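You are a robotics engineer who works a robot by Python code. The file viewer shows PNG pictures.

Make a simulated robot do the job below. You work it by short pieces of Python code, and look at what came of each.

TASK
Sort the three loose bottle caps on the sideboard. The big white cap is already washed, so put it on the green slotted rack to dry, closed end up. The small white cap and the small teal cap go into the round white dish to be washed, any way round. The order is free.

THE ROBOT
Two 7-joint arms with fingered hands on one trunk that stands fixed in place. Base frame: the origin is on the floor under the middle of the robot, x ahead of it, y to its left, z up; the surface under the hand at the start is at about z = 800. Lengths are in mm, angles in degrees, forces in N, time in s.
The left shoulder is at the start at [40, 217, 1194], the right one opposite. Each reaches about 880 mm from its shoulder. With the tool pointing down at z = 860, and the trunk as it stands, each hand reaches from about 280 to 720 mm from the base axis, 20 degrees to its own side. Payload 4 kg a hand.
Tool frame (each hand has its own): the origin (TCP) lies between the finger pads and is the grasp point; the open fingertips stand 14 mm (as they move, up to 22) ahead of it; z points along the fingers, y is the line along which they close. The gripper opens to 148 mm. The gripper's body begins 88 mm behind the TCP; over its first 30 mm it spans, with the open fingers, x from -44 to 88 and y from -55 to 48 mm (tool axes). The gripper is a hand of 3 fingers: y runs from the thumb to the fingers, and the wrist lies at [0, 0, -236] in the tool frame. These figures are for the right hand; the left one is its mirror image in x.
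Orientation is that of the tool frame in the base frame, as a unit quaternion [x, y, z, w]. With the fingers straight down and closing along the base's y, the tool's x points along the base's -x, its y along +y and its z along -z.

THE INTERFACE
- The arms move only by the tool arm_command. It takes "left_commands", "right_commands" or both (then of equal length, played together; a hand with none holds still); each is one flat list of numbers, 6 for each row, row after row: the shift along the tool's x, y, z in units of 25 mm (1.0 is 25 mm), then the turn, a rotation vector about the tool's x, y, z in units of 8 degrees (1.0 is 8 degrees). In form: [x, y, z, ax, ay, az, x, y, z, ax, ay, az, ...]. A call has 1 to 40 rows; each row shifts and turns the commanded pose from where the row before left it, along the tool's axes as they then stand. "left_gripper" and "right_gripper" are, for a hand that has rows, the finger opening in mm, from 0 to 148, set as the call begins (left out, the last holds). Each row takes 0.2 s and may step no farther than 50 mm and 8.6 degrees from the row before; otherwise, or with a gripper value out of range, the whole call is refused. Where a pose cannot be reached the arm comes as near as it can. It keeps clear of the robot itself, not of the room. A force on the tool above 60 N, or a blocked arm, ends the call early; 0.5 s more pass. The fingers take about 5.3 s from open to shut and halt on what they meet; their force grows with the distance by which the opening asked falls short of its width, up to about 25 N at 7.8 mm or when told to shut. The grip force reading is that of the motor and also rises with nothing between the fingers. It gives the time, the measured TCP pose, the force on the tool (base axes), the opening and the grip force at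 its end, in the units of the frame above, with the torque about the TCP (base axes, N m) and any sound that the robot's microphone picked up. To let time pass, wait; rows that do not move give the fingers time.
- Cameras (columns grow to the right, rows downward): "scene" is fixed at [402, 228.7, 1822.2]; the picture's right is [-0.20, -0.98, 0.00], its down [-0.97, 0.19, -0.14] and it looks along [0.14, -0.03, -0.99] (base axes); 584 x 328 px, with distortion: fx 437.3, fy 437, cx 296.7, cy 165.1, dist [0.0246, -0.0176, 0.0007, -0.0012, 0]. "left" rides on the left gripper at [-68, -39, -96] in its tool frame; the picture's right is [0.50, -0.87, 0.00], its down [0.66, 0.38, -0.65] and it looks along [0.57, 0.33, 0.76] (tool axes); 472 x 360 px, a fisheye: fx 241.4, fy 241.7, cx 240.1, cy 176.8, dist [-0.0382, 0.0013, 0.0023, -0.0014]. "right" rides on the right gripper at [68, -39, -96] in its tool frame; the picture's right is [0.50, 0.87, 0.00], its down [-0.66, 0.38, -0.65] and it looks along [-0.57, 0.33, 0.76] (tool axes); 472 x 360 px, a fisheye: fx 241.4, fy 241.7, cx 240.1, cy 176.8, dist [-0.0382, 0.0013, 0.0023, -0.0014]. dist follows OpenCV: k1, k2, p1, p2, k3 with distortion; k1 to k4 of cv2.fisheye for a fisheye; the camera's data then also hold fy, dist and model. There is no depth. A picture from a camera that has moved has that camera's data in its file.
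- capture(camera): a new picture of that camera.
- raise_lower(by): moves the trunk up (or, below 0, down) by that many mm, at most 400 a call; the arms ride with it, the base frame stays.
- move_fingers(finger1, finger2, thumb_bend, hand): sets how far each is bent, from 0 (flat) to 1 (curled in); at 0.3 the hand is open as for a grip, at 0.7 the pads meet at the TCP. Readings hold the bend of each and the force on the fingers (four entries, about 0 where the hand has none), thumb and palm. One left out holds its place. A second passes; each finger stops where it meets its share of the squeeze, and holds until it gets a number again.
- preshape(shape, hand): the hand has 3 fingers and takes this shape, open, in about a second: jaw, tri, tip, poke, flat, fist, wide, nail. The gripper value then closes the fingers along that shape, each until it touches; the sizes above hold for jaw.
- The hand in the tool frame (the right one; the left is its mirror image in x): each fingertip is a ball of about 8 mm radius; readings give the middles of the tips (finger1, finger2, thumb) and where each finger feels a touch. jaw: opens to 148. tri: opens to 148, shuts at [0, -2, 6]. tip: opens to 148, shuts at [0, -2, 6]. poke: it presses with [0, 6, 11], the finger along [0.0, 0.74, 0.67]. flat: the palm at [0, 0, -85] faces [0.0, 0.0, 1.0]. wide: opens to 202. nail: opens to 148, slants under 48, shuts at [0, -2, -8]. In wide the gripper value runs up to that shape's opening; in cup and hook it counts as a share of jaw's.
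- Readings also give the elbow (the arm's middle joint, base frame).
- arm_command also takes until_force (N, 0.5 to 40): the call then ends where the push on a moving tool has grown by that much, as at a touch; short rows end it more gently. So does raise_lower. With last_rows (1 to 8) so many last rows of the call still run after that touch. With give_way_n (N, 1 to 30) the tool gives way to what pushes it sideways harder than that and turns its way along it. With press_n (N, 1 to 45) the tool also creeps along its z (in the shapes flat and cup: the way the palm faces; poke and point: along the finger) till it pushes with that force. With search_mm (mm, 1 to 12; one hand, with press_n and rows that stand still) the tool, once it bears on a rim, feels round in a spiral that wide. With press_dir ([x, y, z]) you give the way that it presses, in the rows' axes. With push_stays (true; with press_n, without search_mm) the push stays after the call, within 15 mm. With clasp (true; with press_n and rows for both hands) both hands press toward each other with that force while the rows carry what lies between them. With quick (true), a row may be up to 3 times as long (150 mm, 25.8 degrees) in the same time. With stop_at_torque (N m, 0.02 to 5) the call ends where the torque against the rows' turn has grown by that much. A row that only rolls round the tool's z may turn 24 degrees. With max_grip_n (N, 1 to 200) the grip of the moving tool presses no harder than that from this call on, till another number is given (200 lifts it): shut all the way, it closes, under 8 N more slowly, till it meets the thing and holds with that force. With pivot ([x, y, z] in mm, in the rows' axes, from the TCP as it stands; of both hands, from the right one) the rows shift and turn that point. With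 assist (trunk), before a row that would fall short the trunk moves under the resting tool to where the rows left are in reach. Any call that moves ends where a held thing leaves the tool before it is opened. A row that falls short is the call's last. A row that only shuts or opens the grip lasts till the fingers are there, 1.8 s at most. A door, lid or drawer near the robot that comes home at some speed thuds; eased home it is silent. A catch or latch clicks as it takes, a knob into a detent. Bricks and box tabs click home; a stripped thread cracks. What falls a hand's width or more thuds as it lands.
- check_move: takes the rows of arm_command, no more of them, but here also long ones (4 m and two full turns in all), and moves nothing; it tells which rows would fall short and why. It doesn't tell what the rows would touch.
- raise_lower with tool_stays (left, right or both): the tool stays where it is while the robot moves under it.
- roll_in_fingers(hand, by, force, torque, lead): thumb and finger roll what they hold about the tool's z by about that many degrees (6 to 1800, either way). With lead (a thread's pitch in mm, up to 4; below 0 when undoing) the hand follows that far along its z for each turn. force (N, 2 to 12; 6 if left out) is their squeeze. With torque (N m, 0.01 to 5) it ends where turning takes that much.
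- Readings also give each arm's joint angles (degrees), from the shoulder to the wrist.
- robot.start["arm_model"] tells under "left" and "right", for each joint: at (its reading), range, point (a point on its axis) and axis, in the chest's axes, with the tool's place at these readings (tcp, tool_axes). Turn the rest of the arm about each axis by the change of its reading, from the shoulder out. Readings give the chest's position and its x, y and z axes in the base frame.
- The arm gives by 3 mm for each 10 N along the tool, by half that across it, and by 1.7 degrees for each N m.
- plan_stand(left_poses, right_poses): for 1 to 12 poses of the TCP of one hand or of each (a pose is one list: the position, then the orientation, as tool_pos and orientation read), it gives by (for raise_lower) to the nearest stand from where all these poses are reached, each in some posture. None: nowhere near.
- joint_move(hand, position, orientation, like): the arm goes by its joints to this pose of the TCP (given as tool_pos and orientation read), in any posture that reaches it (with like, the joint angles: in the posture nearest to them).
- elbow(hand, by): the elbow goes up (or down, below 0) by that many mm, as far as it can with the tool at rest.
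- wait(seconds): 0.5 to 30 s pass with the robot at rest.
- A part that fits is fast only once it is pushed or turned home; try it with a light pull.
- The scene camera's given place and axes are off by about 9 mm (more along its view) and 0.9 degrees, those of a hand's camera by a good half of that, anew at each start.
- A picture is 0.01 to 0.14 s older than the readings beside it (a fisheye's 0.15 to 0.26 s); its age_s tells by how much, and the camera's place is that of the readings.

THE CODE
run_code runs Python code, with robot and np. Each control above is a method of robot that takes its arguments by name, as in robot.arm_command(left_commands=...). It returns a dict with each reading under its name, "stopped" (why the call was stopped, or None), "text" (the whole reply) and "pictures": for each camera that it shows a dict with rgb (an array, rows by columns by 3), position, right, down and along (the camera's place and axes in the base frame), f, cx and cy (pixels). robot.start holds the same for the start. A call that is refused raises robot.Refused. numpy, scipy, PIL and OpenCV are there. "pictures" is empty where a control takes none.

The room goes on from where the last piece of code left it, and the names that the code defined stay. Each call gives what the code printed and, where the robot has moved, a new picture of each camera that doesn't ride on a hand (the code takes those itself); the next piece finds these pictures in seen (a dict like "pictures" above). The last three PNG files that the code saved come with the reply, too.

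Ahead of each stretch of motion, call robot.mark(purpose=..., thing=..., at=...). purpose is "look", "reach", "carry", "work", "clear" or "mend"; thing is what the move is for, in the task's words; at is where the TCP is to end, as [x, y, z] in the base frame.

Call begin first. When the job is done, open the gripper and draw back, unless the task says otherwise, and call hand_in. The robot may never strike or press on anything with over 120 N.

Request:
begin()

```text
The code runs in /workdir/runs/start0.
time: 0.0
left_tool_pos: [385.6, 385.9, 1063.1]
left_orientation: [0.0, 1.0, -0.001, 0.0]
left_ft_force: [-0.3, -0.1, -0.9]
left_moment: [0.0, 0.0, 0.02]
left_grip_width: 147.8
left_grasp_force: 0.0
left_shape: jaw
left_bend: [0.3, 0.3, 0.3]
left_finger forces: [0.0, 0.0, 0.0, 0.1, 0.0, 0.1]
left_fingertips: [[-71.2, 40.5, 5.6], [70.9, 41.1, 5.8], [0.6, -82.1, 6.1]]
left_joint angles: [92.8, 72.0, -71.7, 116.9, -132.3, 138.4, -96.0]
left_elbow: [177.6, 556.1, 1209.3]
right_tool_pos: [521.4, -25.8, 1139.3]
right_orientation: [0.0, 1.0, 0.0, -0.001]
right_ft_force: [-1.0, -0.3, -0.2]
right_moment: [-0.02, 0.0, 0.0]
right_grip_width: 147.9
right_grasp_force: 0.1
right_shape: jaw
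right_bend: [0.3, 0.3, 0.3]
right_finger forces: [0.0, 0.1, 0.0, 0.0, 0.1, 0.1]
right_fingertips: [[70.9, 40.7, 6.5], [-71.1, 41.1, 5.7], [-0.3, -82.7, 6.3]]
right_joint angles: [109.8, 12.5, -87.7, 76.9, -116.4, 125.1, 112.6]
right_elbow: [380.7, -267.7, 1318.7]
trunk travel left (down, up): [-365.0, 141.0]
chest position: [5.3, 1.9, 1193.1]
chest axes: [[1.0, 0.0, -0.0043], [0.0, 1.0, -0.0017], [0.0043, 0.0017, 1.0]]
at 0 s; pictures: scene
```

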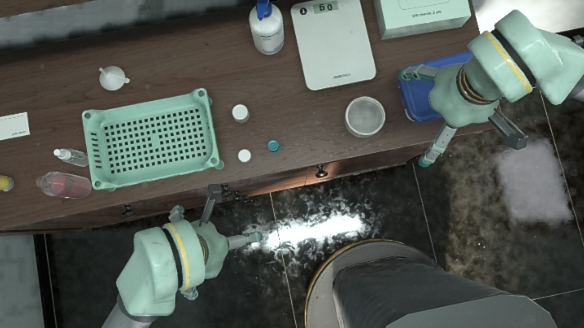

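```python
from PIL import Image
import cv2, json
print(robot.start.keys())
S=robot.start['pictures']['scene']
print({k:v for k,v in S.items() if k!='rgb'})
def save(p,name,box=None,sc=3):
    im=Image.fromarray(p['rgb'])
    if box: im=im.crop(box)
    im=im.resize((im.width*sc,im.height*sc),Image.BICUBIC); im.save(name)
save(S,'s.png',(60,40,420,220),4)
L=robot.capture(camera='left'); R=robot.capture(camera='right')
print(L.keys())
L=L['pictures']['left'];R=R['pictures']['right']
print({k:v for k,v in L.items() if k!='rgb'})
print({k:v for k,v in R.items() if k!='rgb'})
save(L,'l.png',None,2);save(R,'r.png',None,2)
print(robot.start['arm_model'])
```

```text
dict_keys(['stopped', 'text', 'time', 'left_tool_pos', 'left_orientation', 'left_ft_force', 'left_moment', 'left_grip_width', 'left_grasp_force', 'left_shape', 'left_bend', 'left_finger forces', 'left_fingertips', 'left_joint angles', 'left_elbow', 'right_tool_pos', 'right_orientation', 'right_ft_force', 'right_moment', 'right_grip_width', 'right_grasp_force', 'right_shape', 'right_bend', 'right_finger forces', 'right_fingertips', 'right_joint angles', 'right_elbow', 'trunk travel left (down, up)', 'chest position', 'chest axes', 'pictures', 'arm_model'])
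{'position': array([ 402. ,  228.7, 1822.2]), 'right': array([-0.196 , -0.9806,  0.    ]), 'down': array([-0.9712,  0.1941, -0.1381]), 'along': array([ 0.1354, -0.0271, -0.9904]), 'f': 437.3, 'cx': 296.7, 'cy': 165.1, 'fy': 437.0, 'dist': array([ 0.0246, -0.0176,  0.0007, -0.0012,  0.    ]), 'model': 'radial', 'age_s': 0.044}
dict_keys(['stopped', 'text', 'taken', 'pictures'])
{'position': array([ 452.5,  346.3, 1160. ]), 'right': array([-0.5001, -0.866 ,  0.0015]), 'down': array([-0.6545,  0.3791,  0.6542]), 'along': array([-0.5671,  0.3262, -0.7563]), 'f': 241.4, 'cx': 240.1, 'cy': 176.8, 'fy': 241.7, 'dist': array([-0.0382,  0.0013,  0.0023, -0.0014]), 'model': 'fisheye', 'age_s': 0.212}
{'position': array([ 454.5,  -67.3, 1235.1]), 'right': array([-4.999e-01,  8.661e-01, -7.000e-04]), 'down': array([0.656 , 0.3791, 0.6527]), 'along': array([ 0.5655,  0.3258, -0.7576]), 'f': 241.4, 'cx': 240.1, 'cy': 176.8, 'fy': 241.7, 'dist': array([-0.0382,  0.0013,  0.0023, -0.0014]), 'model': 'fisheye', 'age_s': 0.225}
{'left': {'at': [92.8, 72.02, -71.71, 116.95, -132.3, 138.37, -96.04], 'range': [[-66.0, 170.0], [-23.0, 147.0], [-147.0, 147.0], [2.0, 144.0], [-164.0, 164.0], [-164.0, 164.0], [-172.0, 172.0]], 'point': [[34.9, 144.4, 1.2], [34.9, 214.5, 1.3], [68.7, 318.7, 3.3], [174.1, 553.1, 18.8], [252.2, 513.0, 52.0], [374.8, 382.1, 111.3], [375.2, 382.2, 56.3]], 'axis': [[0.0, -1.0, -0.0017], [-0.0532, -0.0017, 0.9986], [-0.3083, -0.9511, -0.018], [0.3486, -0.0953, -0.9324], [-0.6493, 0.6929, -0.3135], [-0.095, 0.8599, 0.5016], [-0.0076, -0.0025, 1.0]], 'slides': [False, False, False, False, False, False, False], 'tcp': [376.6, 382.7, -124.4], 'tool_axes': [[-1.0, 0.0, -0.0076], [0.0, 1.0, 0.0025], [0.0076, 0.0025, -1.0]]}, 'right': {'at': [109.85, 12.48, -87.69, 76.93, -116.38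, 125.09, 112.57], 'range': [[-66.0, 170.0], [-23.0, 147.0], [-147.0, 147.0], [2.0, 144.0], [-164.0, 164.0], [-164.0, 164.0], [-172.0, 172.0]], 'point': [[34.9, -148.4, 0.7], [34.9, -218.6, 0.6], [135.4, -242.3, 37.3], [375.5, -268.4, 126.4], [435.8, -201.3, 152.0], [509.8, -31.1, 187.2], [510.2, -30.9, 132.2]], 'axis': [[0.0, -1.0, -0.0017], [0.3435, 0.0016, -0.9391], [0.917, -0.2167, 0.335], [-0.3514, -0.0409, 0.9353], [0.3914, 0.9011, 0.1865], [-0.3288, 0.8013, -0.4998], [0.0068, 0.0033, -1.0]], 'slides': [False, False, False, False, False, False, False], 'tcp': [511.4, -30.3, -48.5], 'tool_axes': [[-1.0, 0.0001, -0.0068], [0.0001, 1.0, 0.0033], [0.0068, 0.0033, -1.0]]}}
at 0 s; pictures: s.png, l.png, r.png
```

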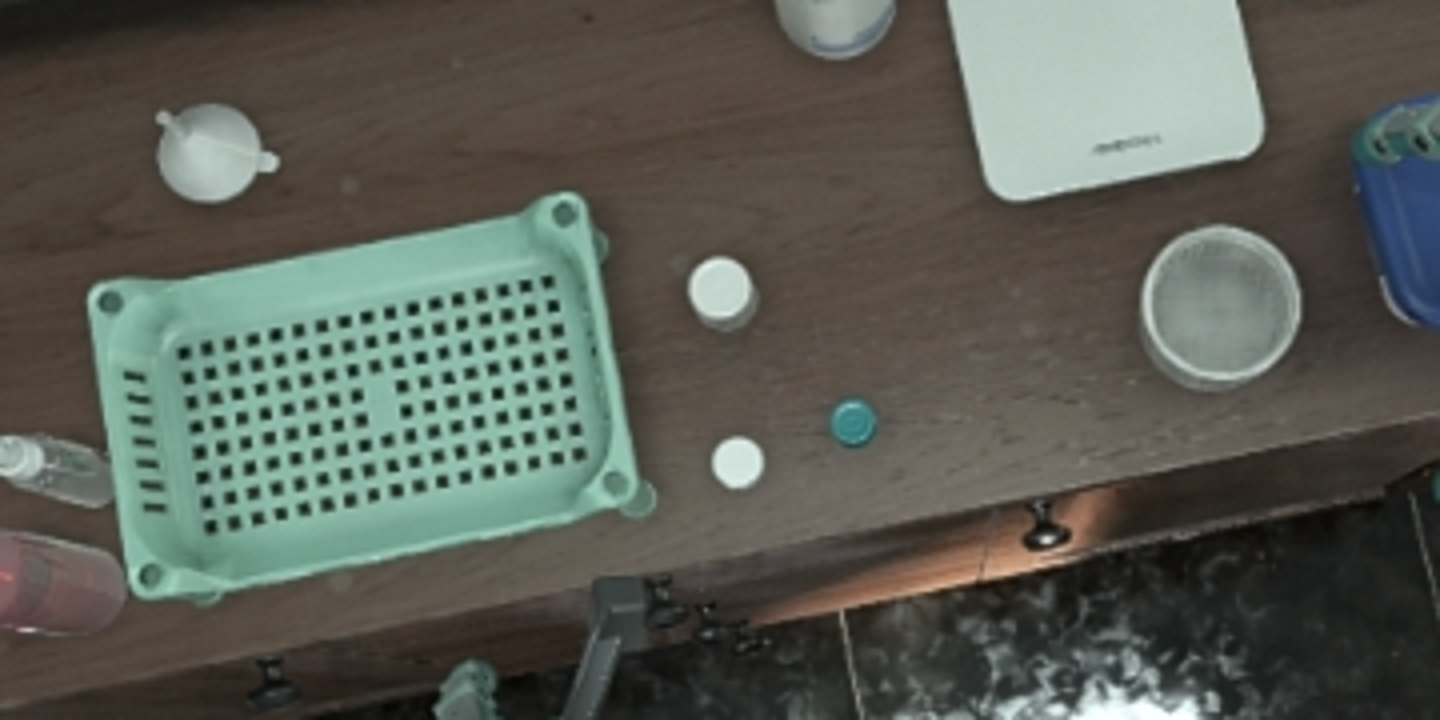

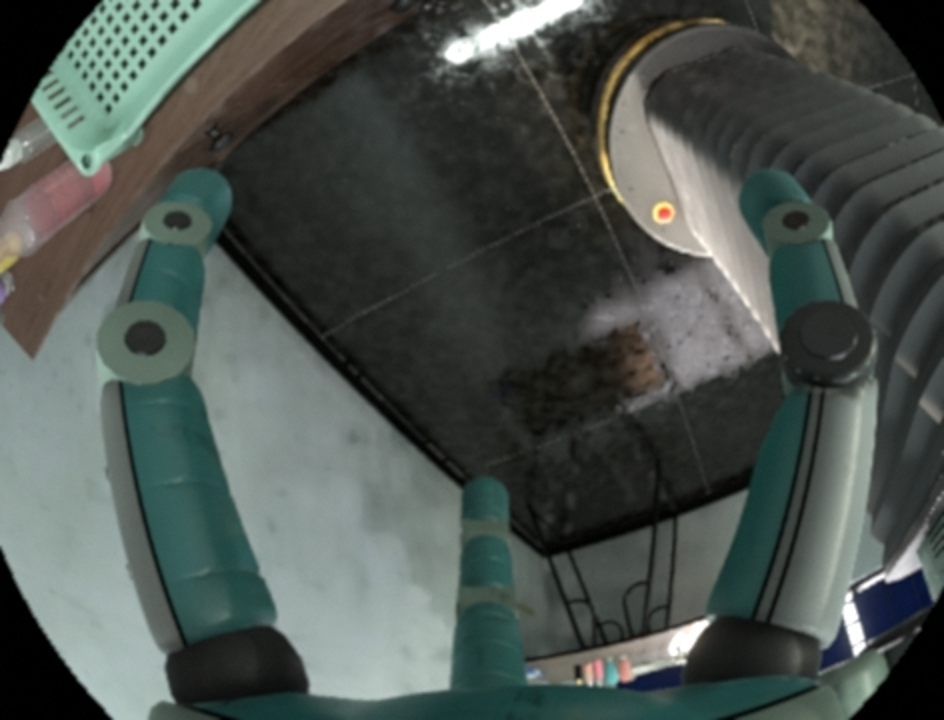

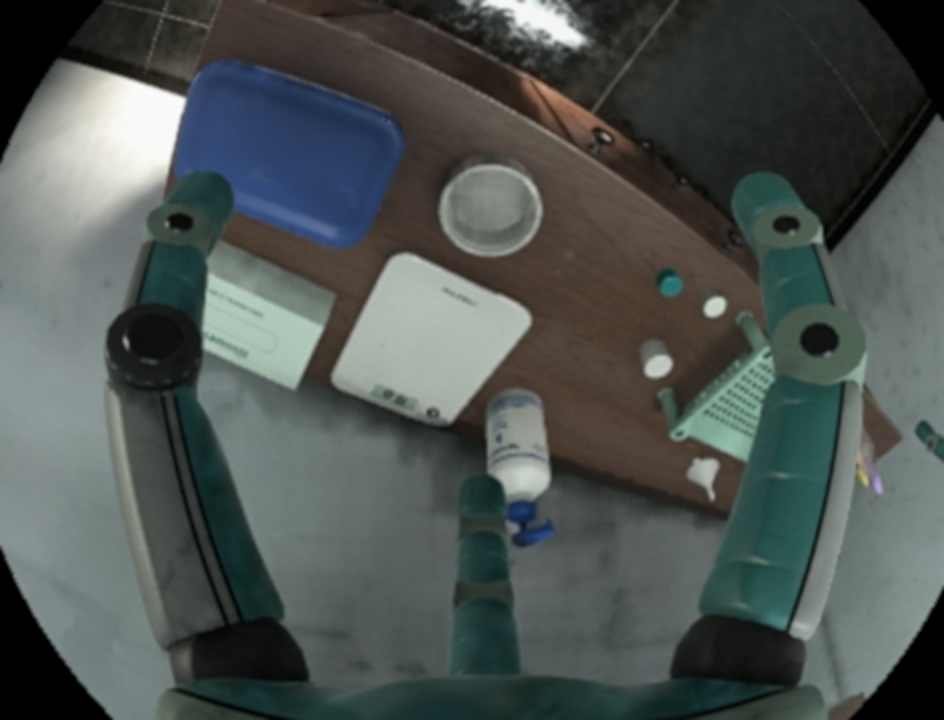

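```python
def K(p): return np.array([[p['f'],0,p['cx']],[0,p['fy'],p['cy']],[0,0,1.]])
def ray(p,u,v):
    pt=np.array([[[u,v]]],float)
    if p['model']=='fisheye': x,y=cv2.fisheye.undistortPoints(pt,K(p),np.array(p['dist'],float))[0,0]
    else: x,y=cv2.undistortPoints(pt,K(p),np.array(p['dist'],float))[0,0]
    d=x*np.array(p['right'])+y*np.array(p['down'])+np.array(p['along'])
    return np.array(p['position'],float),d/np.linalg.norm(d)
def onz(p,u,v,z):
    o,d=ray(p,u,v); return o+d*(z-o[2])/d[2]
def proj(p,P):
    P=np.atleast_2d(np.array(P,float))-p['position']
    Q=np.stack([P@p['right'],P@p['down'],P@p['along']],1)
    if p['model']=='fisheye': return cv2.fisheye.projectPoints(Q[None],np.zeros(3),np.zeros(3),K(p),np.array(p['dist'],float))[0].reshape(-1,2)
    return cv2.projectPoints(Q,np.zeros(3),np.zeros(3),K(p),np.array(p['dist'],float))[0].reshape(-1,2)
def tri(*obs):
    A=np.zeros((3,3));b=np.zeros(3);rs=[]
    for p,u,v in obs:
        o,d=ray(p,u,v);M=np.eye(3)-np.outer(d,d);A+=M;b+=M@o;rs.append((M,o))
    X=np.linalg.solve(A,b)
    return X.round(1),[round(float(np.linalg.norm(M@(X-o))),1) for M,o in rs]
from PIL import ImageDraw
def zoom(p,name,box,sc=8,pts=None,step=10):
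    im=Image.fromarray(p['rgb']).crop(box); im=im.resize((im.width*sc,im.height*sc),Image.BICUBIC)
    d=ImageDraw.Draw(im)
    for u in range((box[0]//step+1)*step,box[2],step):
        x=(u-box[0]+.5)*sc; d.line([x,0,x,8],fill='yellow'); d.text((x+2,8),str(u),fill='yellow')
    for v in range((box[1]//step+1)*step,box[3],step):
        y=(v-box[1]+.5)*sc; d.line([0,y,8,y],fill='yellow'); d.text((10,y-4),str(v),fill='yellow')
    if pts is not None:
        for u,v in pts:
            x=(u-box[0]+.5)*sc;y=(v-box[1]+.5)*sc; d.ellipse([x-1,y-1,x+1,y+1],fill='red')
    im.save(name)
zoom(S,'s.png',(180,70,300,180),8)
zoom(R,'r.png',(300,120,400,240),8)
zoom(L,'l.png',(0,0,140,120),7)
```

```text
at 0 s; pictures: s.png, r.png, l.png
```

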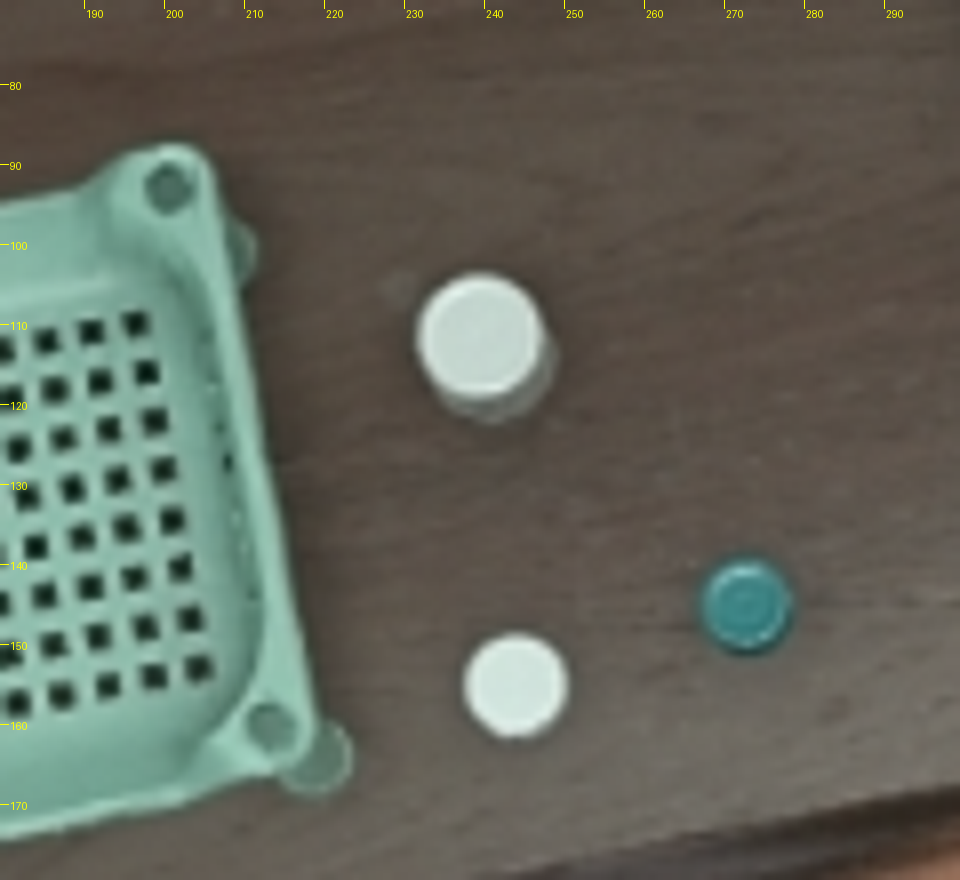

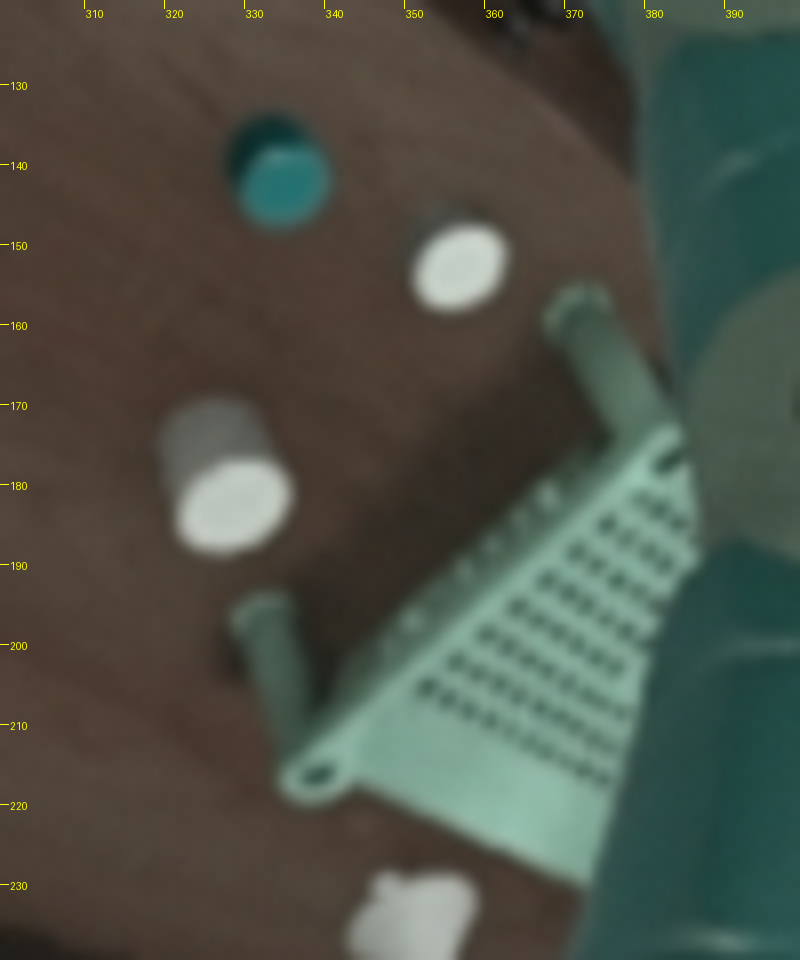

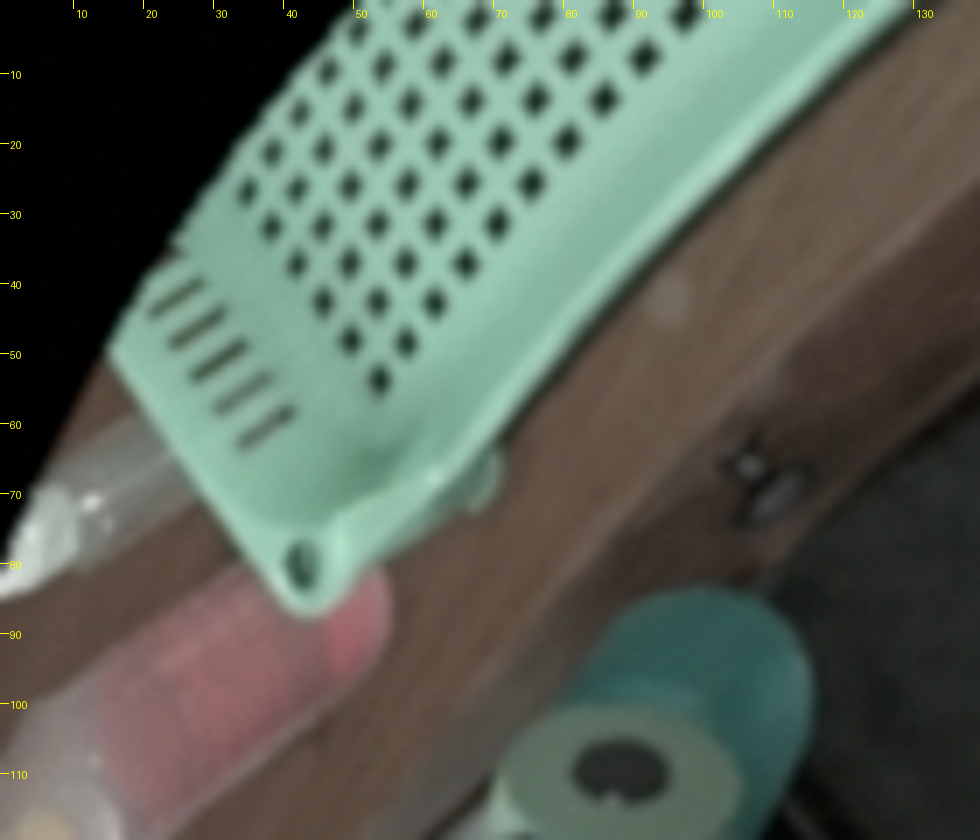

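```python
print('big top',tri((S,239.5,111.4),(R,328.7,182.6)))
print('small top',tri((S,244,155.1),(R,357,152.9)))
print('teal top',tri((S,272.6,145),(R,335,142.6)))
print('rack far R hole',tri((S,200.6,92.8),(R,339,216.3)))
print('rack near R hole',tri((S,213,160.3),(R,383,176.8)))
print('rack near R foot',tri((S,218.7,164),(R,372,159)))
print('rack far R foot',tri((S,207,101),(R,332.5,197.5)))
print('rack floor far R',tri((S,196.4,110),(R,352.8,205.7)))
print('rack near L hole',tri((S,97,183.2),(L,42.7,80.3)))
print('rack floor near L',tri((S,112.3,171.2),(L,53.8,53.8)))
print('dish rim',tri((S,365,115),(R,245,104.5)))
zoom(S,'s.png',(330,80,400,150),12)
zoom(R,'r.png',(205,65,285,140),12)
for P in [(S,231.6,111.4,835),(S,247.4,111.4,835),(S,237.6,155.1,815),(S,250.4,155.1,815),(S,266.7,145,815),(S,278.6,145,815)]: print(onz(*P))
```

```text
big top (array([682.9, 310.5, 816.8]), [8.5, 8.5])
small top (array([580. , 318.4, 807.3]), [8.2, 8.2])
teal top (array([590.5, 248.4, 807.7]), [8.2, 8.2])
rack far R hole (array([731.5, 385.7, 859.8]), [7.5, 7.5])
rack near R hole (array([571.8, 382.5, 864.5]), [7.8, 7.8])
rack near R foot (array([572.3, 381.6, 796.2]), [8.6, 8.6])
rack far R foot (array([731.5, 385.1, 791.2]), [8.2, 8.2])
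rack floor far R (array([693.6, 403.9, 848.8]), [10.9, 10.9])
rack near L hole (array([571.5, 638.8, 868.6]), [7.5, 7.5])
rack floor near L (array([599.9, 620.2, 826.7]), [7.7, 7.7])
dish rim (array([612.6,  26. , 830.4]), [9.6, 9.6])
[689.78943299 324.88874945 835.        ]
[682.65644063 289.03655642 835.        ]
[589.80688707 331.60297729 815.        ]
[583.96555623 302.37552857 815.        ]
[600.0568366  260.65413825 815.        ]
[594.60539807 233.35762416 815.        ]
at 0 s; pictures: s.png, r.png
```

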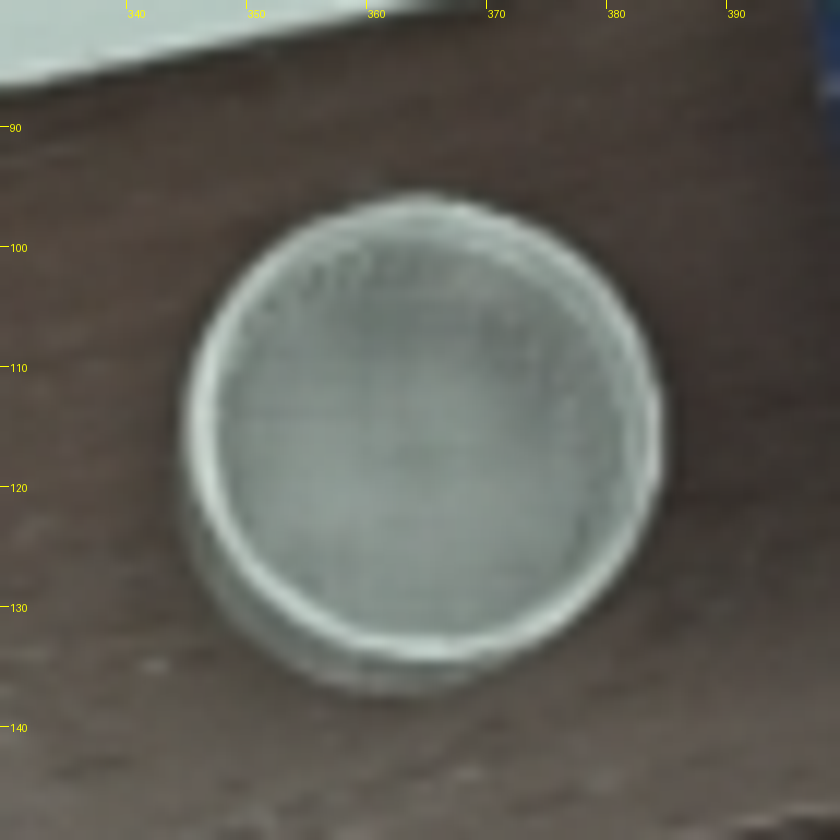

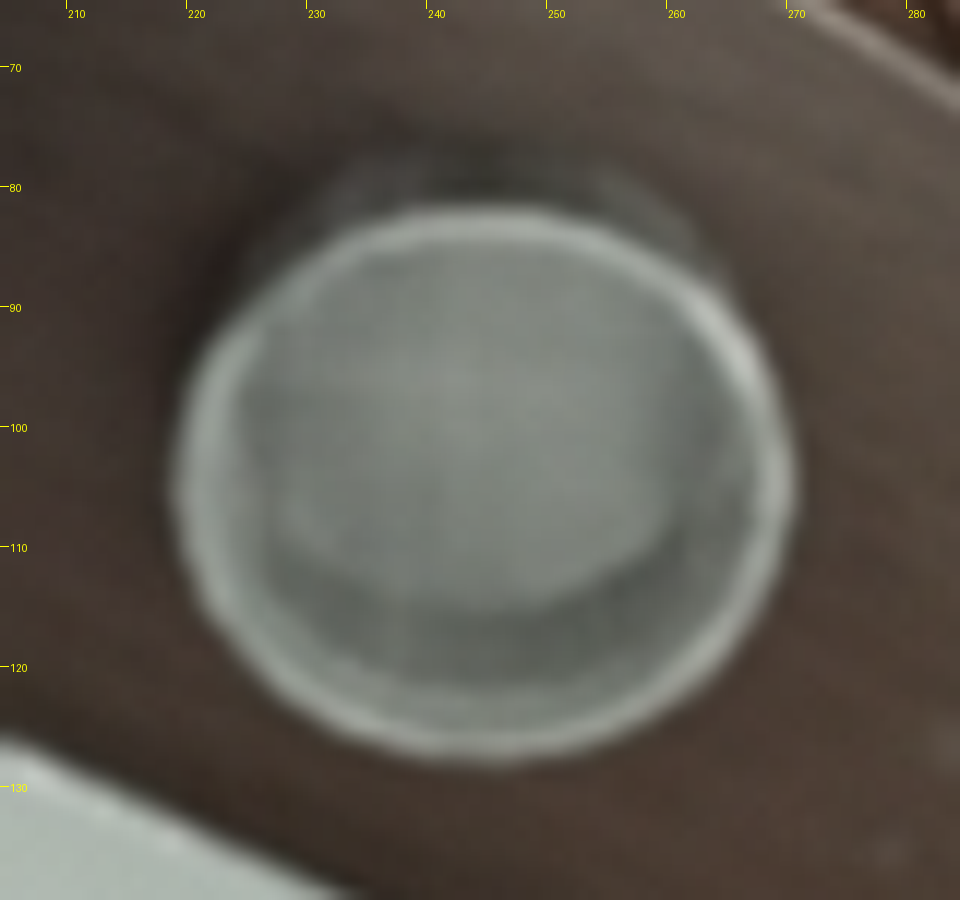

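```python
from scipy.spatial.transform import Rotation as Ro, Slerp
st=dict(robot.start)
def pose(h): return np.array(st[h+'_tool_pos'],float),Ro.from_quat(st[h+'_orientation'])
D=Ro.from_quat([0,1,0,0])
def ori(yaw=0,lean=0,az=0):
    # lean: fingers tip toward azimuth az
    a=np.radians(az); ax=np.array([np.sin(a),-np.cos(a),0])
    return Ro.from_rotvec(ax*np.radians(lean))*Ro.from_euler('z',yaw,degrees=True)*D
def rows_of(p0,r0,poses):
    out=[]
    for p,r in poses:
        out+=list(r0.inv().apply(np.array(p,float)-p0)/25)+list((r0.inv()*r).as_rotvec(degrees=True)/8)
        p0,r0=np.array(p,float),r
    return [float(x) for x in out]
def chk(h,poses):
    p0,r0=pose(h); r=robot.check_move(**{h+'_commands':rows_of(p0,r0,poses)}); print(r['text']); return r
print(ori(0,10,0).apply([0,0,1]))
for h,P in [('left',[683,310,825]),('left',[580,318,820]),('left',[590,248,820]),('left',[612,26,840]),('left',[630,440,860]),('left',[630,440,920]),('right',[590,248,820]),('right',[580,318,820]),('right',[612,26,840])]:
    print(h,P); chk(h,[(P,D)])
    print(robot.plan_stand(**{h+'_poses':[P+[0,1,0,0]]})['text'])
```

```text
[ 0.17364818  0.         -0.98480775]
left [683, 310, 825]
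left hand would fall short: row 1 (row 1: the arm is stretched; short by 19.0 mm and 0.0 degrees; no clear posture reaches the last pose from here; it does with the tool turned by [21.0, -21.0, 0.0] degrees about the base axes; with assist the robot looks for a place from which the rows are in reach)
left fingertips at the last pose, as now bent (base frame): [[753.0, 351.0, 821.0], [611.0, 351.0, 821.0], [682.0, 228.0, 820.0]]
by: None
left [580, 318, 820]
every row is in reach
left fingertips at the last pose, as now bent (base frame): [[650.0, 359.0, 816.0], [508.0, 359.0, 816.0], [579.0, 236.0, 816.0]]
by: -100.0
left [590, 248, 820]
every row is in reach
left fingertips at the last pose, as now bent (base frame): [[660.0, 289.0, 816.0], [518.0, 289.0, 816.0], [589.0, 166.0, 815.0]]
by: -100.0
left [612, 26, 840]
every row is in reach
left fingertips at the last pose, as now bent (base frame): [[682.0, 67.0, 835.0], [540.0, 67.0, 835.0], [611.0, -56.0, 835.0]]
by: -200.0
left [630, 440, 860]
every row is in reach
left fingertips at the last pose, as now bent (base frame): [[700.0, 481.0, 856.0], [558.0, 481.0, 856.0], [629.0, 358.0, 856.0]]
by: None
left [630, 440, 920]
every row is in reach
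left fingertips at the last pose, as now bent (base frame): [[700.0, 481.0, 916.0], [558.0, 481.0, 916.0], [629.0, 358.0, 916.0]]
by: None
right [590, 248, 820]
right hand would fall short: row 1 (row 1: joint 2 at its end (1 is at the shoulder); short by 144.0 mm and 0.0 degrees; no clear posture reaches the last pose from here; with assist the robot looks for a place from which the rows are in reach)
right fingertips at the last pose, as now bent (base frame): [[518.0, 287.0, 816.0], [660.0, 287.0, 816.0], [589.0, 164.0, 816.0]]
by: None
right [580, 318, 820]
right hand would fall short: row 1 (row 1: joint 2 at its end (1 is at the shoulder); short by 208.0 mm and 0.0 degrees; no clear posture reaches the last pose from here; with assist the robot looks for a place from which the rows are in reach)
right fingertips at the last pose, as now bent (base frame): [[508.0, 357.0, 816.0], [650.0, 357.0, 816.0], [579.0, 234.0, 816.0]]
by: None
right [612, 26, 840]
every row is in reach
right fingertips at the last pose, as now bent (base frame): [[540.0, 65.0, 836.0], [682.0, 65.0, 836.0], [611.0, -58.0, 836.0]]
by: None
at 0 s; pictures: scene
```

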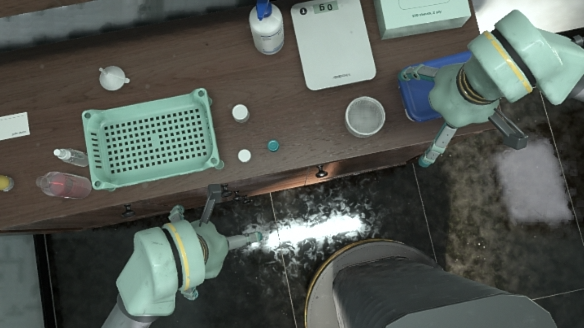

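```python
AM=robot.start['arm_model']
def fk(h,q,chest=None):
    m=AM[h]; T=np.eye(4); pts=[]
    for i in range(7):
        p=np.array(m['point'][i]);a=np.array(m['axis'][i]);a/=np.linalg.norm(a)
        pts.append((T@np.r_[p,1])[:3])
        Rm=Ro.from_rotvec(a*np.radians(q[i]-m['at'][i])).as_matrix()
        M=np.eye(4);M[:3,:3]=Rm;M[:3,3]=p-Rm@p;T=T@M
    C=np.array(st['chest axes']).T; c=np.array(st['chest position']) if chest is None else chest
    tcp=(T@np.r_[m['tcp'],1])[:3]
    return [C@p+c for p in pts],C@tcp+c,C@T[:3,:3]@np.array(m['tool_axes']).T
np.set_printoptions(precision=1,suppress=True)
for h in ['left','right']: print(fk(h,st[h+'_joint angles']))
for P,o in [([683,310,825],(0,5,0)),([683,310,825],(0,8,0)),([690,310,815],(0,10,0)),([690,310,815],(0,12,0)),([683,310,825],(-120,0,0)),([683,310,825],(120,0,0)),([630,440,860],(0,10,0))]:
    print(P,o); chk('left',[(P,ori(*o))])
    print(robot.plan_stand(left_poses=[P+list(ori(*o).as_quat())])['text'])
```

```text
([array([  40.2,  146.3, 1193.9]), array([  40.2,  216.4, 1193.9]), array([  74.1,  320.6, 1195.6]), array([ 179.6,  555. , 1210.2]), array([ 257.9,  515. , 1243.2]), array([ 380.8,  384.3, 1302.2]), array([ 380.9,  384.3, 1247.2])], array([ 381.5,  384.4, 1066.5]), array([[-1., -0.,  0.],
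       [-0.,  1.,  0.],
       [-0.,  0., -1.]]))
([array([  40.2, -146.5, 1193.9]), array([  40.2, -216.7, 1193.9]), array([ 140.9, -240.4, 1230.1]), array([ 381.4, -266.4, 1318. ]), array([ 441.9, -199.3, 1343.2]), array([ 516.3,  -29.1, 1377.8]), array([ 516.4,  -29. , 1322.8])], array([ 516.7,  -28.7, 1142.1]), array([[-1.,  0.,  0.],
       [ 0.,  1.,  0.],
       [-0.,  0., -1.]]))
[683, 310, 825] (0, 5, 0)
every row is in reach
left fingertips at the last pose, as now bent (base frame): [[753.0, 351.0, 827.0], [612.0, 351.0, 815.0], [682.0, 228.0, 820.0]]
by: None
[683, 310, 825] (0, 8, 0)
every row is in reach
left fingertips at the last pose, as now bent (base frame): [[753.0, 351.0, 831.0], [612.0, 351.0, 811.0], [683.0, 228.0, 821.0]]
by: None
[690, 310, 815] (0, 10, 0)
every row is in reach
left fingertips at the last pose, as now bent (base frame): [[760.0, 351.0, 823.0], [620.0, 351.0, 798.0], [690.0, 228.0, 811.0]]
by: None
[690, 310, 815] (0, 12, 0)
every row is in reach
left fingertips at the last pose, as now bent (base frame): [[760.0, 351.0, 826.0], [621.0, 351.0, 796.0], [690.0, 228.0, 811.0]]
by: -100.0
[683, 310, 825] (-120, 0, 0)
left hand would fall short: row 1 (row 1: joint 7 at its end (1 is at the shoulder); short by 116.0 mm and 36.0 degrees; no clear posture reaches the last pose from here; it does with the tool turned by [8.0, -29.0, 0.0] degrees about the base axes; with assist the robot looks for a place from which the rows are in reach)
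left fingertips at the last pose, as now bent (base frame): [[682.0, 228.0, 820.0], [753.0, 351.0, 821.0], [611.0, 351.0, 821.0]]
by: None
[683, 310, 825] (120, 0, 0)
left hand would fall short: row 1 (row 1: the arm is stretched; short by 19.0 mm and 6.0 degrees; no clear posture reaches the last pose from here; it does with the tool turned by [15.0, -26.0, 0.0] degrees about the base axes; with assist the robot looks for a place from which the rows are in reach)
left fingertips at the last pose, as now bent (base frame): [[611.0, 351.0, 821.0], [682.0, 228.0, 820.0], [753.0, 351.0, 821.0]]
by: None
[630, 440, 860] (0, 10, 0)
every row is in reach
left fingertips at the last pose, as now bent (base frame): [[700.0, 481.0, 868.0], [560.0, 481.0, 844.0], [630.0, 358.0, 856.0]]
by: -100.0
at 0 s; pictures: scene
```

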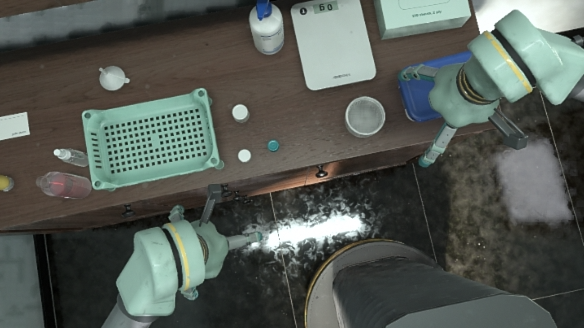

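```python
def ballpts(p,C,r=8,n=40):
    d=C-p['position']; dist=np.linalg.norm(d); d=d/dist
    a=np.cross(d,[0,0,1.]);a/=np.linalg.norm(a);b=np.cross(d,a)
    t=np.linspace(0,2*np.pi,n,endpoint=False)[:,None]
    rr=r/np.sqrt(1-(r/dist)**2)
    return proj(p,C+rr*(np.cos(t)*a+np.sin(t)*b))
def tipsw(s,h):
    return np.array(s[h+'_tool_pos'])+Ro.from_quat(s[h+'_orientation']).apply(np.array(s[h+'_fingertips']))
def tipview(p,s,h,name):
    ims=[]
    for C in tipsw(s,h):
        u,v=proj(p,C)[0]; print(u,v); u=int(u);v=int(v)
        zoom(p,'/tmp/t.png',(u-30,v-30,u+30,v+30),8,ballpts(p,C)); ims.append(np.array(Image.open('/tmp/t.png')))
    Image.fromarray(np.hstack(ims)).save(name)
tipview(L,st,'left','l.png');tipview(R,st,'right','r.png')
```

```text
98.91047673202397 98.75813458451313
238.66575945376118 245.6622975564852
378.6091970483484 99.57428374572798
383.4320690052139 102.08036095974826
243.4760408311134 248.10628999779013
102.95551799334802 101.02739626512646
at 0 s; pictures: l.png, t.png, r.png
```

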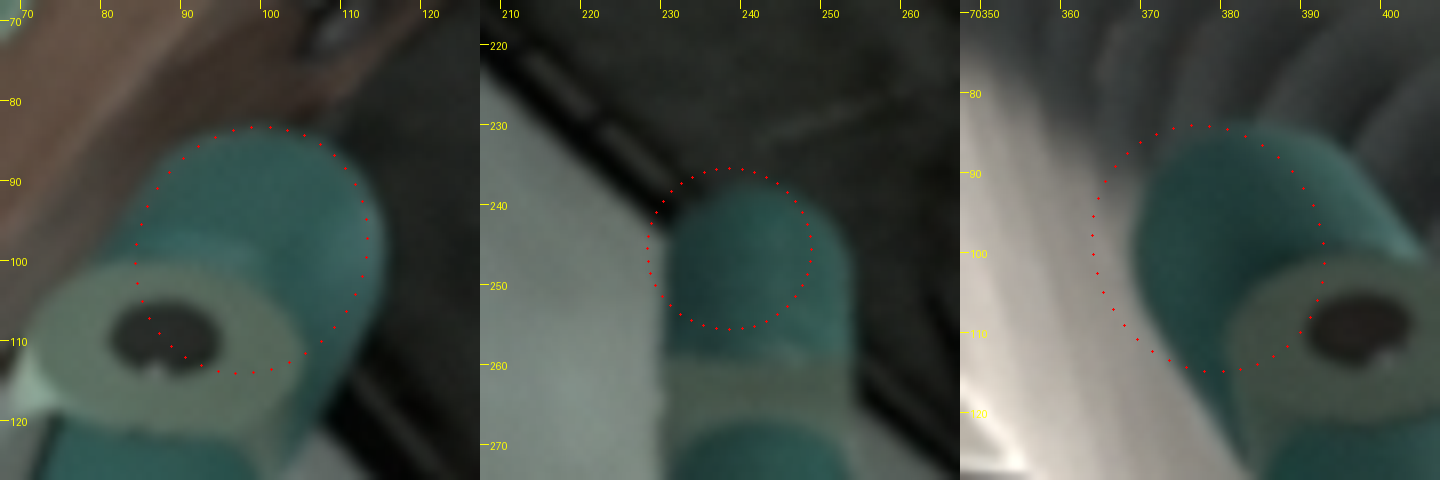

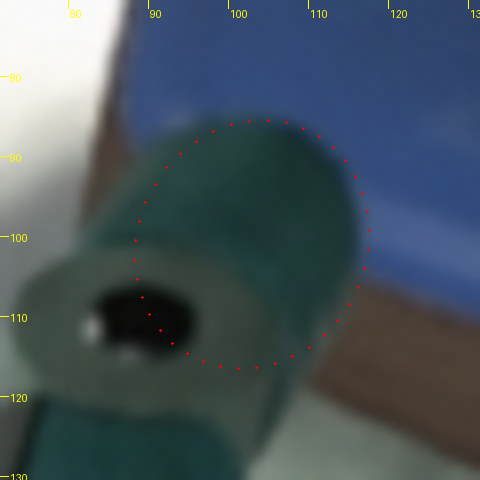

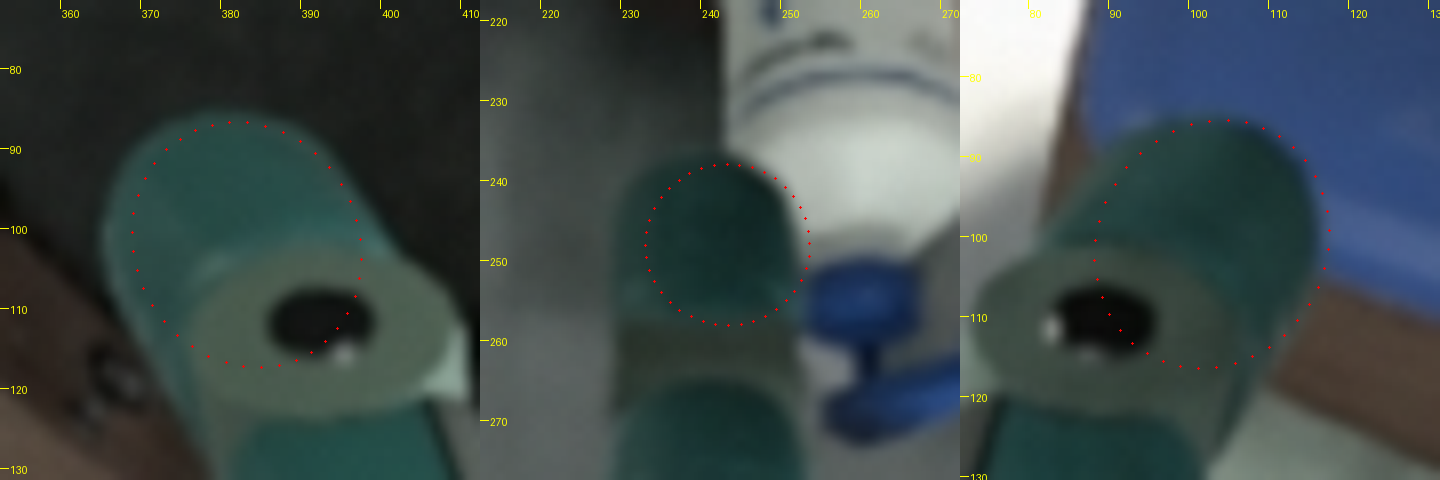

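```python
from scipy.interpolate import make_interp_spline
cmd={h:(pose(h)[0],D) for h in ['left','right']}
def path(p0,r0,wps,r1,n,blend=30):
    P=[np.array(p0,float)]+[np.array(w,float) for w in wps]
    pts=[P[0]]
    for i in range(1,len(P)-1):
        a=P[i-1]-P[i];b=P[i+1]-P[i];la=np.linalg.norm(a);lb=np.linalg.norm(b)
        A=P[i]+a/la*min(blend,la/2);B=P[i]+b/lb*min(blend,lb/2)
        for t in np.linspace(0,1,12): pts.append((1-t)**2*A+2*t*(1-t)*P[i]+t*t*B)
    pts.append(P[-1]);pts=np.array(pts)
    s=np.r_[0,np.cumsum(np.linalg.norm(np.diff(pts,axis=0),axis=1)+1e-9)]
    tt=(np.arange(n)+.5)/n; v=np.minimum(1,np.minimum(tt,1-tt)/0.3+0.1); u=np.cumsum(v)/v.sum()
    sl=Slerp([0,1],Ro.concatenate([r0,r1]))
    return [(np.array([np.interp(x*s[-1],s,pts[:,k]) for k in range(3)]),sl(min(x,1.0))) for x in u]
def show(r,h='left'):
    print('t',r['time'],'stopped',r['stopped'])
    for k in ['tool_pos','orientation','ft_force','grip_width','grasp_force','finger forces','fingertips','joint angles','elbow']: print(' ',k,r.get(h+'_'+k))
def upd(r):
    st.update({k:v for k,v in r.items() if k!='pictures'})
def go(wps,r1=None,n=10,grip=None,h='left',blend=30,other=None,check=False,**kw):
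    p0,r0=cmd[h]; r1=r0 if r1 is None else r1
    ps=path(p0,r0,wps,r1,n,blend); a={h+'_commands':rows_of(p0,r0,ps)}
    if other is not None:
        q0,s0=cmd['right']; qs=path(q0,s0,other,s0,n,blend); a['right_commands']=rows_of(q0,s0,qs)
    c=robot.check_move(**a)['text']
    if check or 'every row is in reach' not in c: print(c); return None
    if grip is not None: a[h+'_gripper']=grip
    r=robot.arm_command(**a,**kw); upd(r)
    cmd[h]=ps[-1] if not r['stopped'] else pose(h)
    if other is not None: cmd['right']=qs[-1] if not r['stopped'] else pose('right')
    show(r,h); return r
shots={'L0':(L,dict(st)),'R0':(R,dict(st)),'S0':(S,dict(st))}
def snap(name,cam='left'):
    p=robot.capture(camera=cam)['pictures'][cam]; shots[name]=(p,dict(st)); 
    zoom(p,name+'.png',(0,0,p['rgb'].shape[1],p['rgb'].shape[0]),3,step=20); return p
RB=ori(0,9,0)
robot.mark(purpose='reach',thing='big white cap',at=[670,312,925])
r=go([[670,312,925]],RB,15,grip=64)
print(r['text'])
L1=snap('L1')
```

```text
t 4.3 stopped None
  tool_pos [669.3, 310.2, 925.6]
  orientation [-0.002, 0.997, 0.001, 0.079]
  ft_force [0.6, 0.1, 0.4]
  grip_width 63.5
  grasp_force 0.1
  finger forces [0.0, 0.0, 0.1, 0.0, 0.0, 0.1]
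  fingertips [[-33.8, 20.8, 6.2], [34.0, 19.3, 6.6], [-0.2, -40.8, 5.7]]
  joint angles [79.4, 32.7, -72.0, 57.6, -141.1, 105.2, -100.3]
  elbow [359.1, 390.7, 1141.9]
time: 4.3
left_tool_pos: [669.3, 310.2, 925.6]
left_orientation: [-0.002, 0.997, 0.001, 0.079]
left_ft_force: [0.6, 0.1, 0.4]
left_moment: [-0.02, -0.01, -0.01]
left_grip_width: 63.5
left_grasp_force: 0.1
left_shape: jaw
left_bend: [0.53, 0.53, 0.53]
left_finger forces: [0.0, 0.0, 0.1, 0.0, 0.0, 0.1]
left_fingertips: [[-33.8, 20.8, 6.2], [34.0, 19.3, 6.6], [-0.2, -40.8, 5.7]]
left_joint angles: [79.4, 32.7, -72.0, 57.6, -141.1, 105.2, -100.3]
left_elbow: [359.1, 390.7, 1141.9]
right_tool_pos: [521.6, -25.8, 1139.1]
right_orientation: [0.0, 1.0, -0.001, -0.002]
right_ft_force: [0.4, 0.3, -0.6]
right_moment: [-0.01, 0.03, 0.03]
right_grip_width: 147.9
right_grasp_force: 0.0
right_shape: jaw
right_bend: [0.3, 0.3, 0.3]
right_finger forces: [0.1, 0.0, 0.1, 0.0, 0.0, 0.0]
right_fingertips: [[70.9, 40.7, 6.5], [-71.1, 41.1, 5.7], [-0.3, -82.7, 6.3]]
right_joint angles: [109.8, 12.4, -87.7, 77.1, -116.4, 125.1, 112.8]
right_elbow: [381.2, -265.9, 1319.3]
left joints allow a turn about the tool's z of: [80.0, -280.0]
trunk travel left (down, up): [-365.0, 141.0]
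chest position: [6.4, 0.4, 1194.0]
chest axes: [[1.0, 0.0, -0.0054], [0.0, 1.0, -0.001], [0.0054, 0.001, 1.0]]
at 4 s; pictures: scene, L1.png
```

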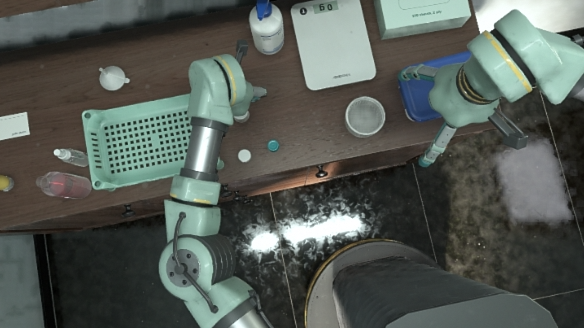

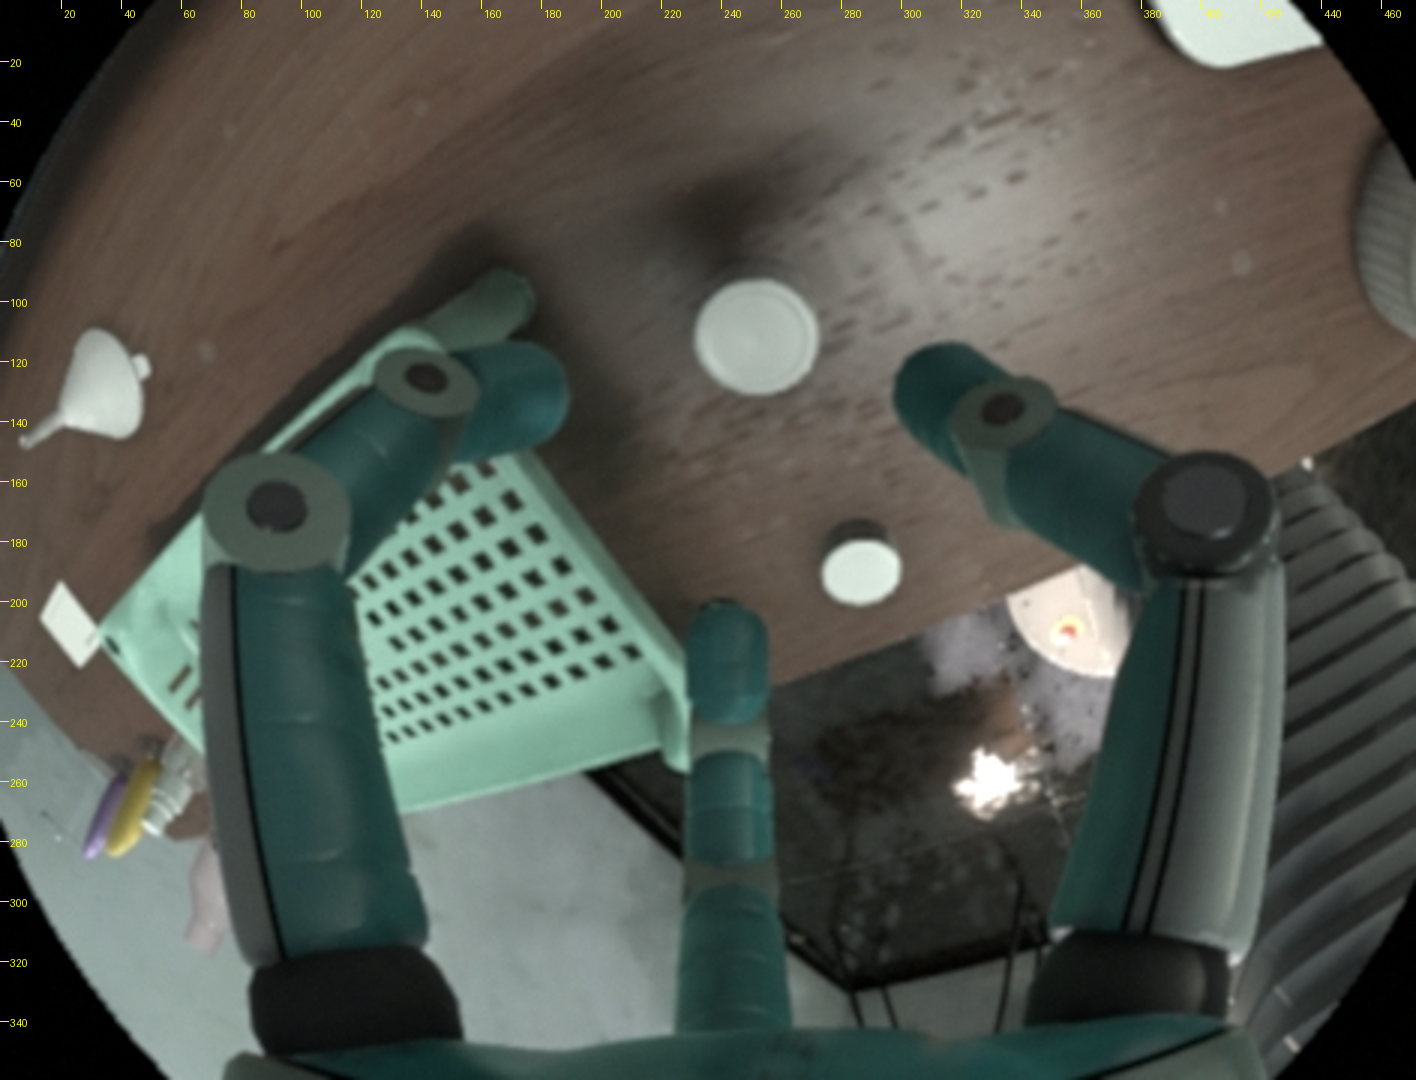

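```python
zoom(L1,'a.png',(200,70,320,215),8)
zoom(L1,'b.png',(100,130,240,275),8)
def tipview(p,s,h,name):
    ims=[]
    for C in tipsw(s,h):
        u,v=proj(p,C)[0]; print(u,v); u=int(u);v=int(v)
        zoom(p,'/tmp/t.bmp',(u-30,v-30,u+30,v+30),8,ballpts(p,C,8.7)); ims.append(np.array(Image.open('/tmp/t.bmp')))
    Image.fromarray(np.hstack(ims)).save(name)
tipview(L1,st,'left','c.png')
print(tri((L1,251.7,111.8),(R,328.7,182.6)),tri((L1,286.7,190.3),(R,357,152.9)))
for k in ['L0','L1']:
    p,s=shots[k]; Rt=Ro.from_quat(s['left_orientation']); print(Rt.inv().apply(p['position']-s['left_tool_pos']), 100*Rt.inv().apply([p['right'],p['down'],p['along']]))
```

```text
169.84204451168603 132.4355784613685
239.7560417072348 209.33193871577325
309.1115737832525 129.50177385225544
(array([668.6, 306.4, 824.5]), [2.5, 2.5]) (array([568.9, 315.8, 813.6]), [2.9, 2.9])
[-66.9 -39.8 -96.8] [[ 50.  -86.6   0. ]
 [ 65.5  37.8 -65.5]
 [ 56.7  32.8  75.6]]
[-67.3 -39.8 -97. ] [[ 50.3 -86.4  -0.1]
 [ 65.4  38.1 -65.4]
 [ 56.6  32.9  75.6]]
at 4 s; pictures: a.png, b.png, c.png
```

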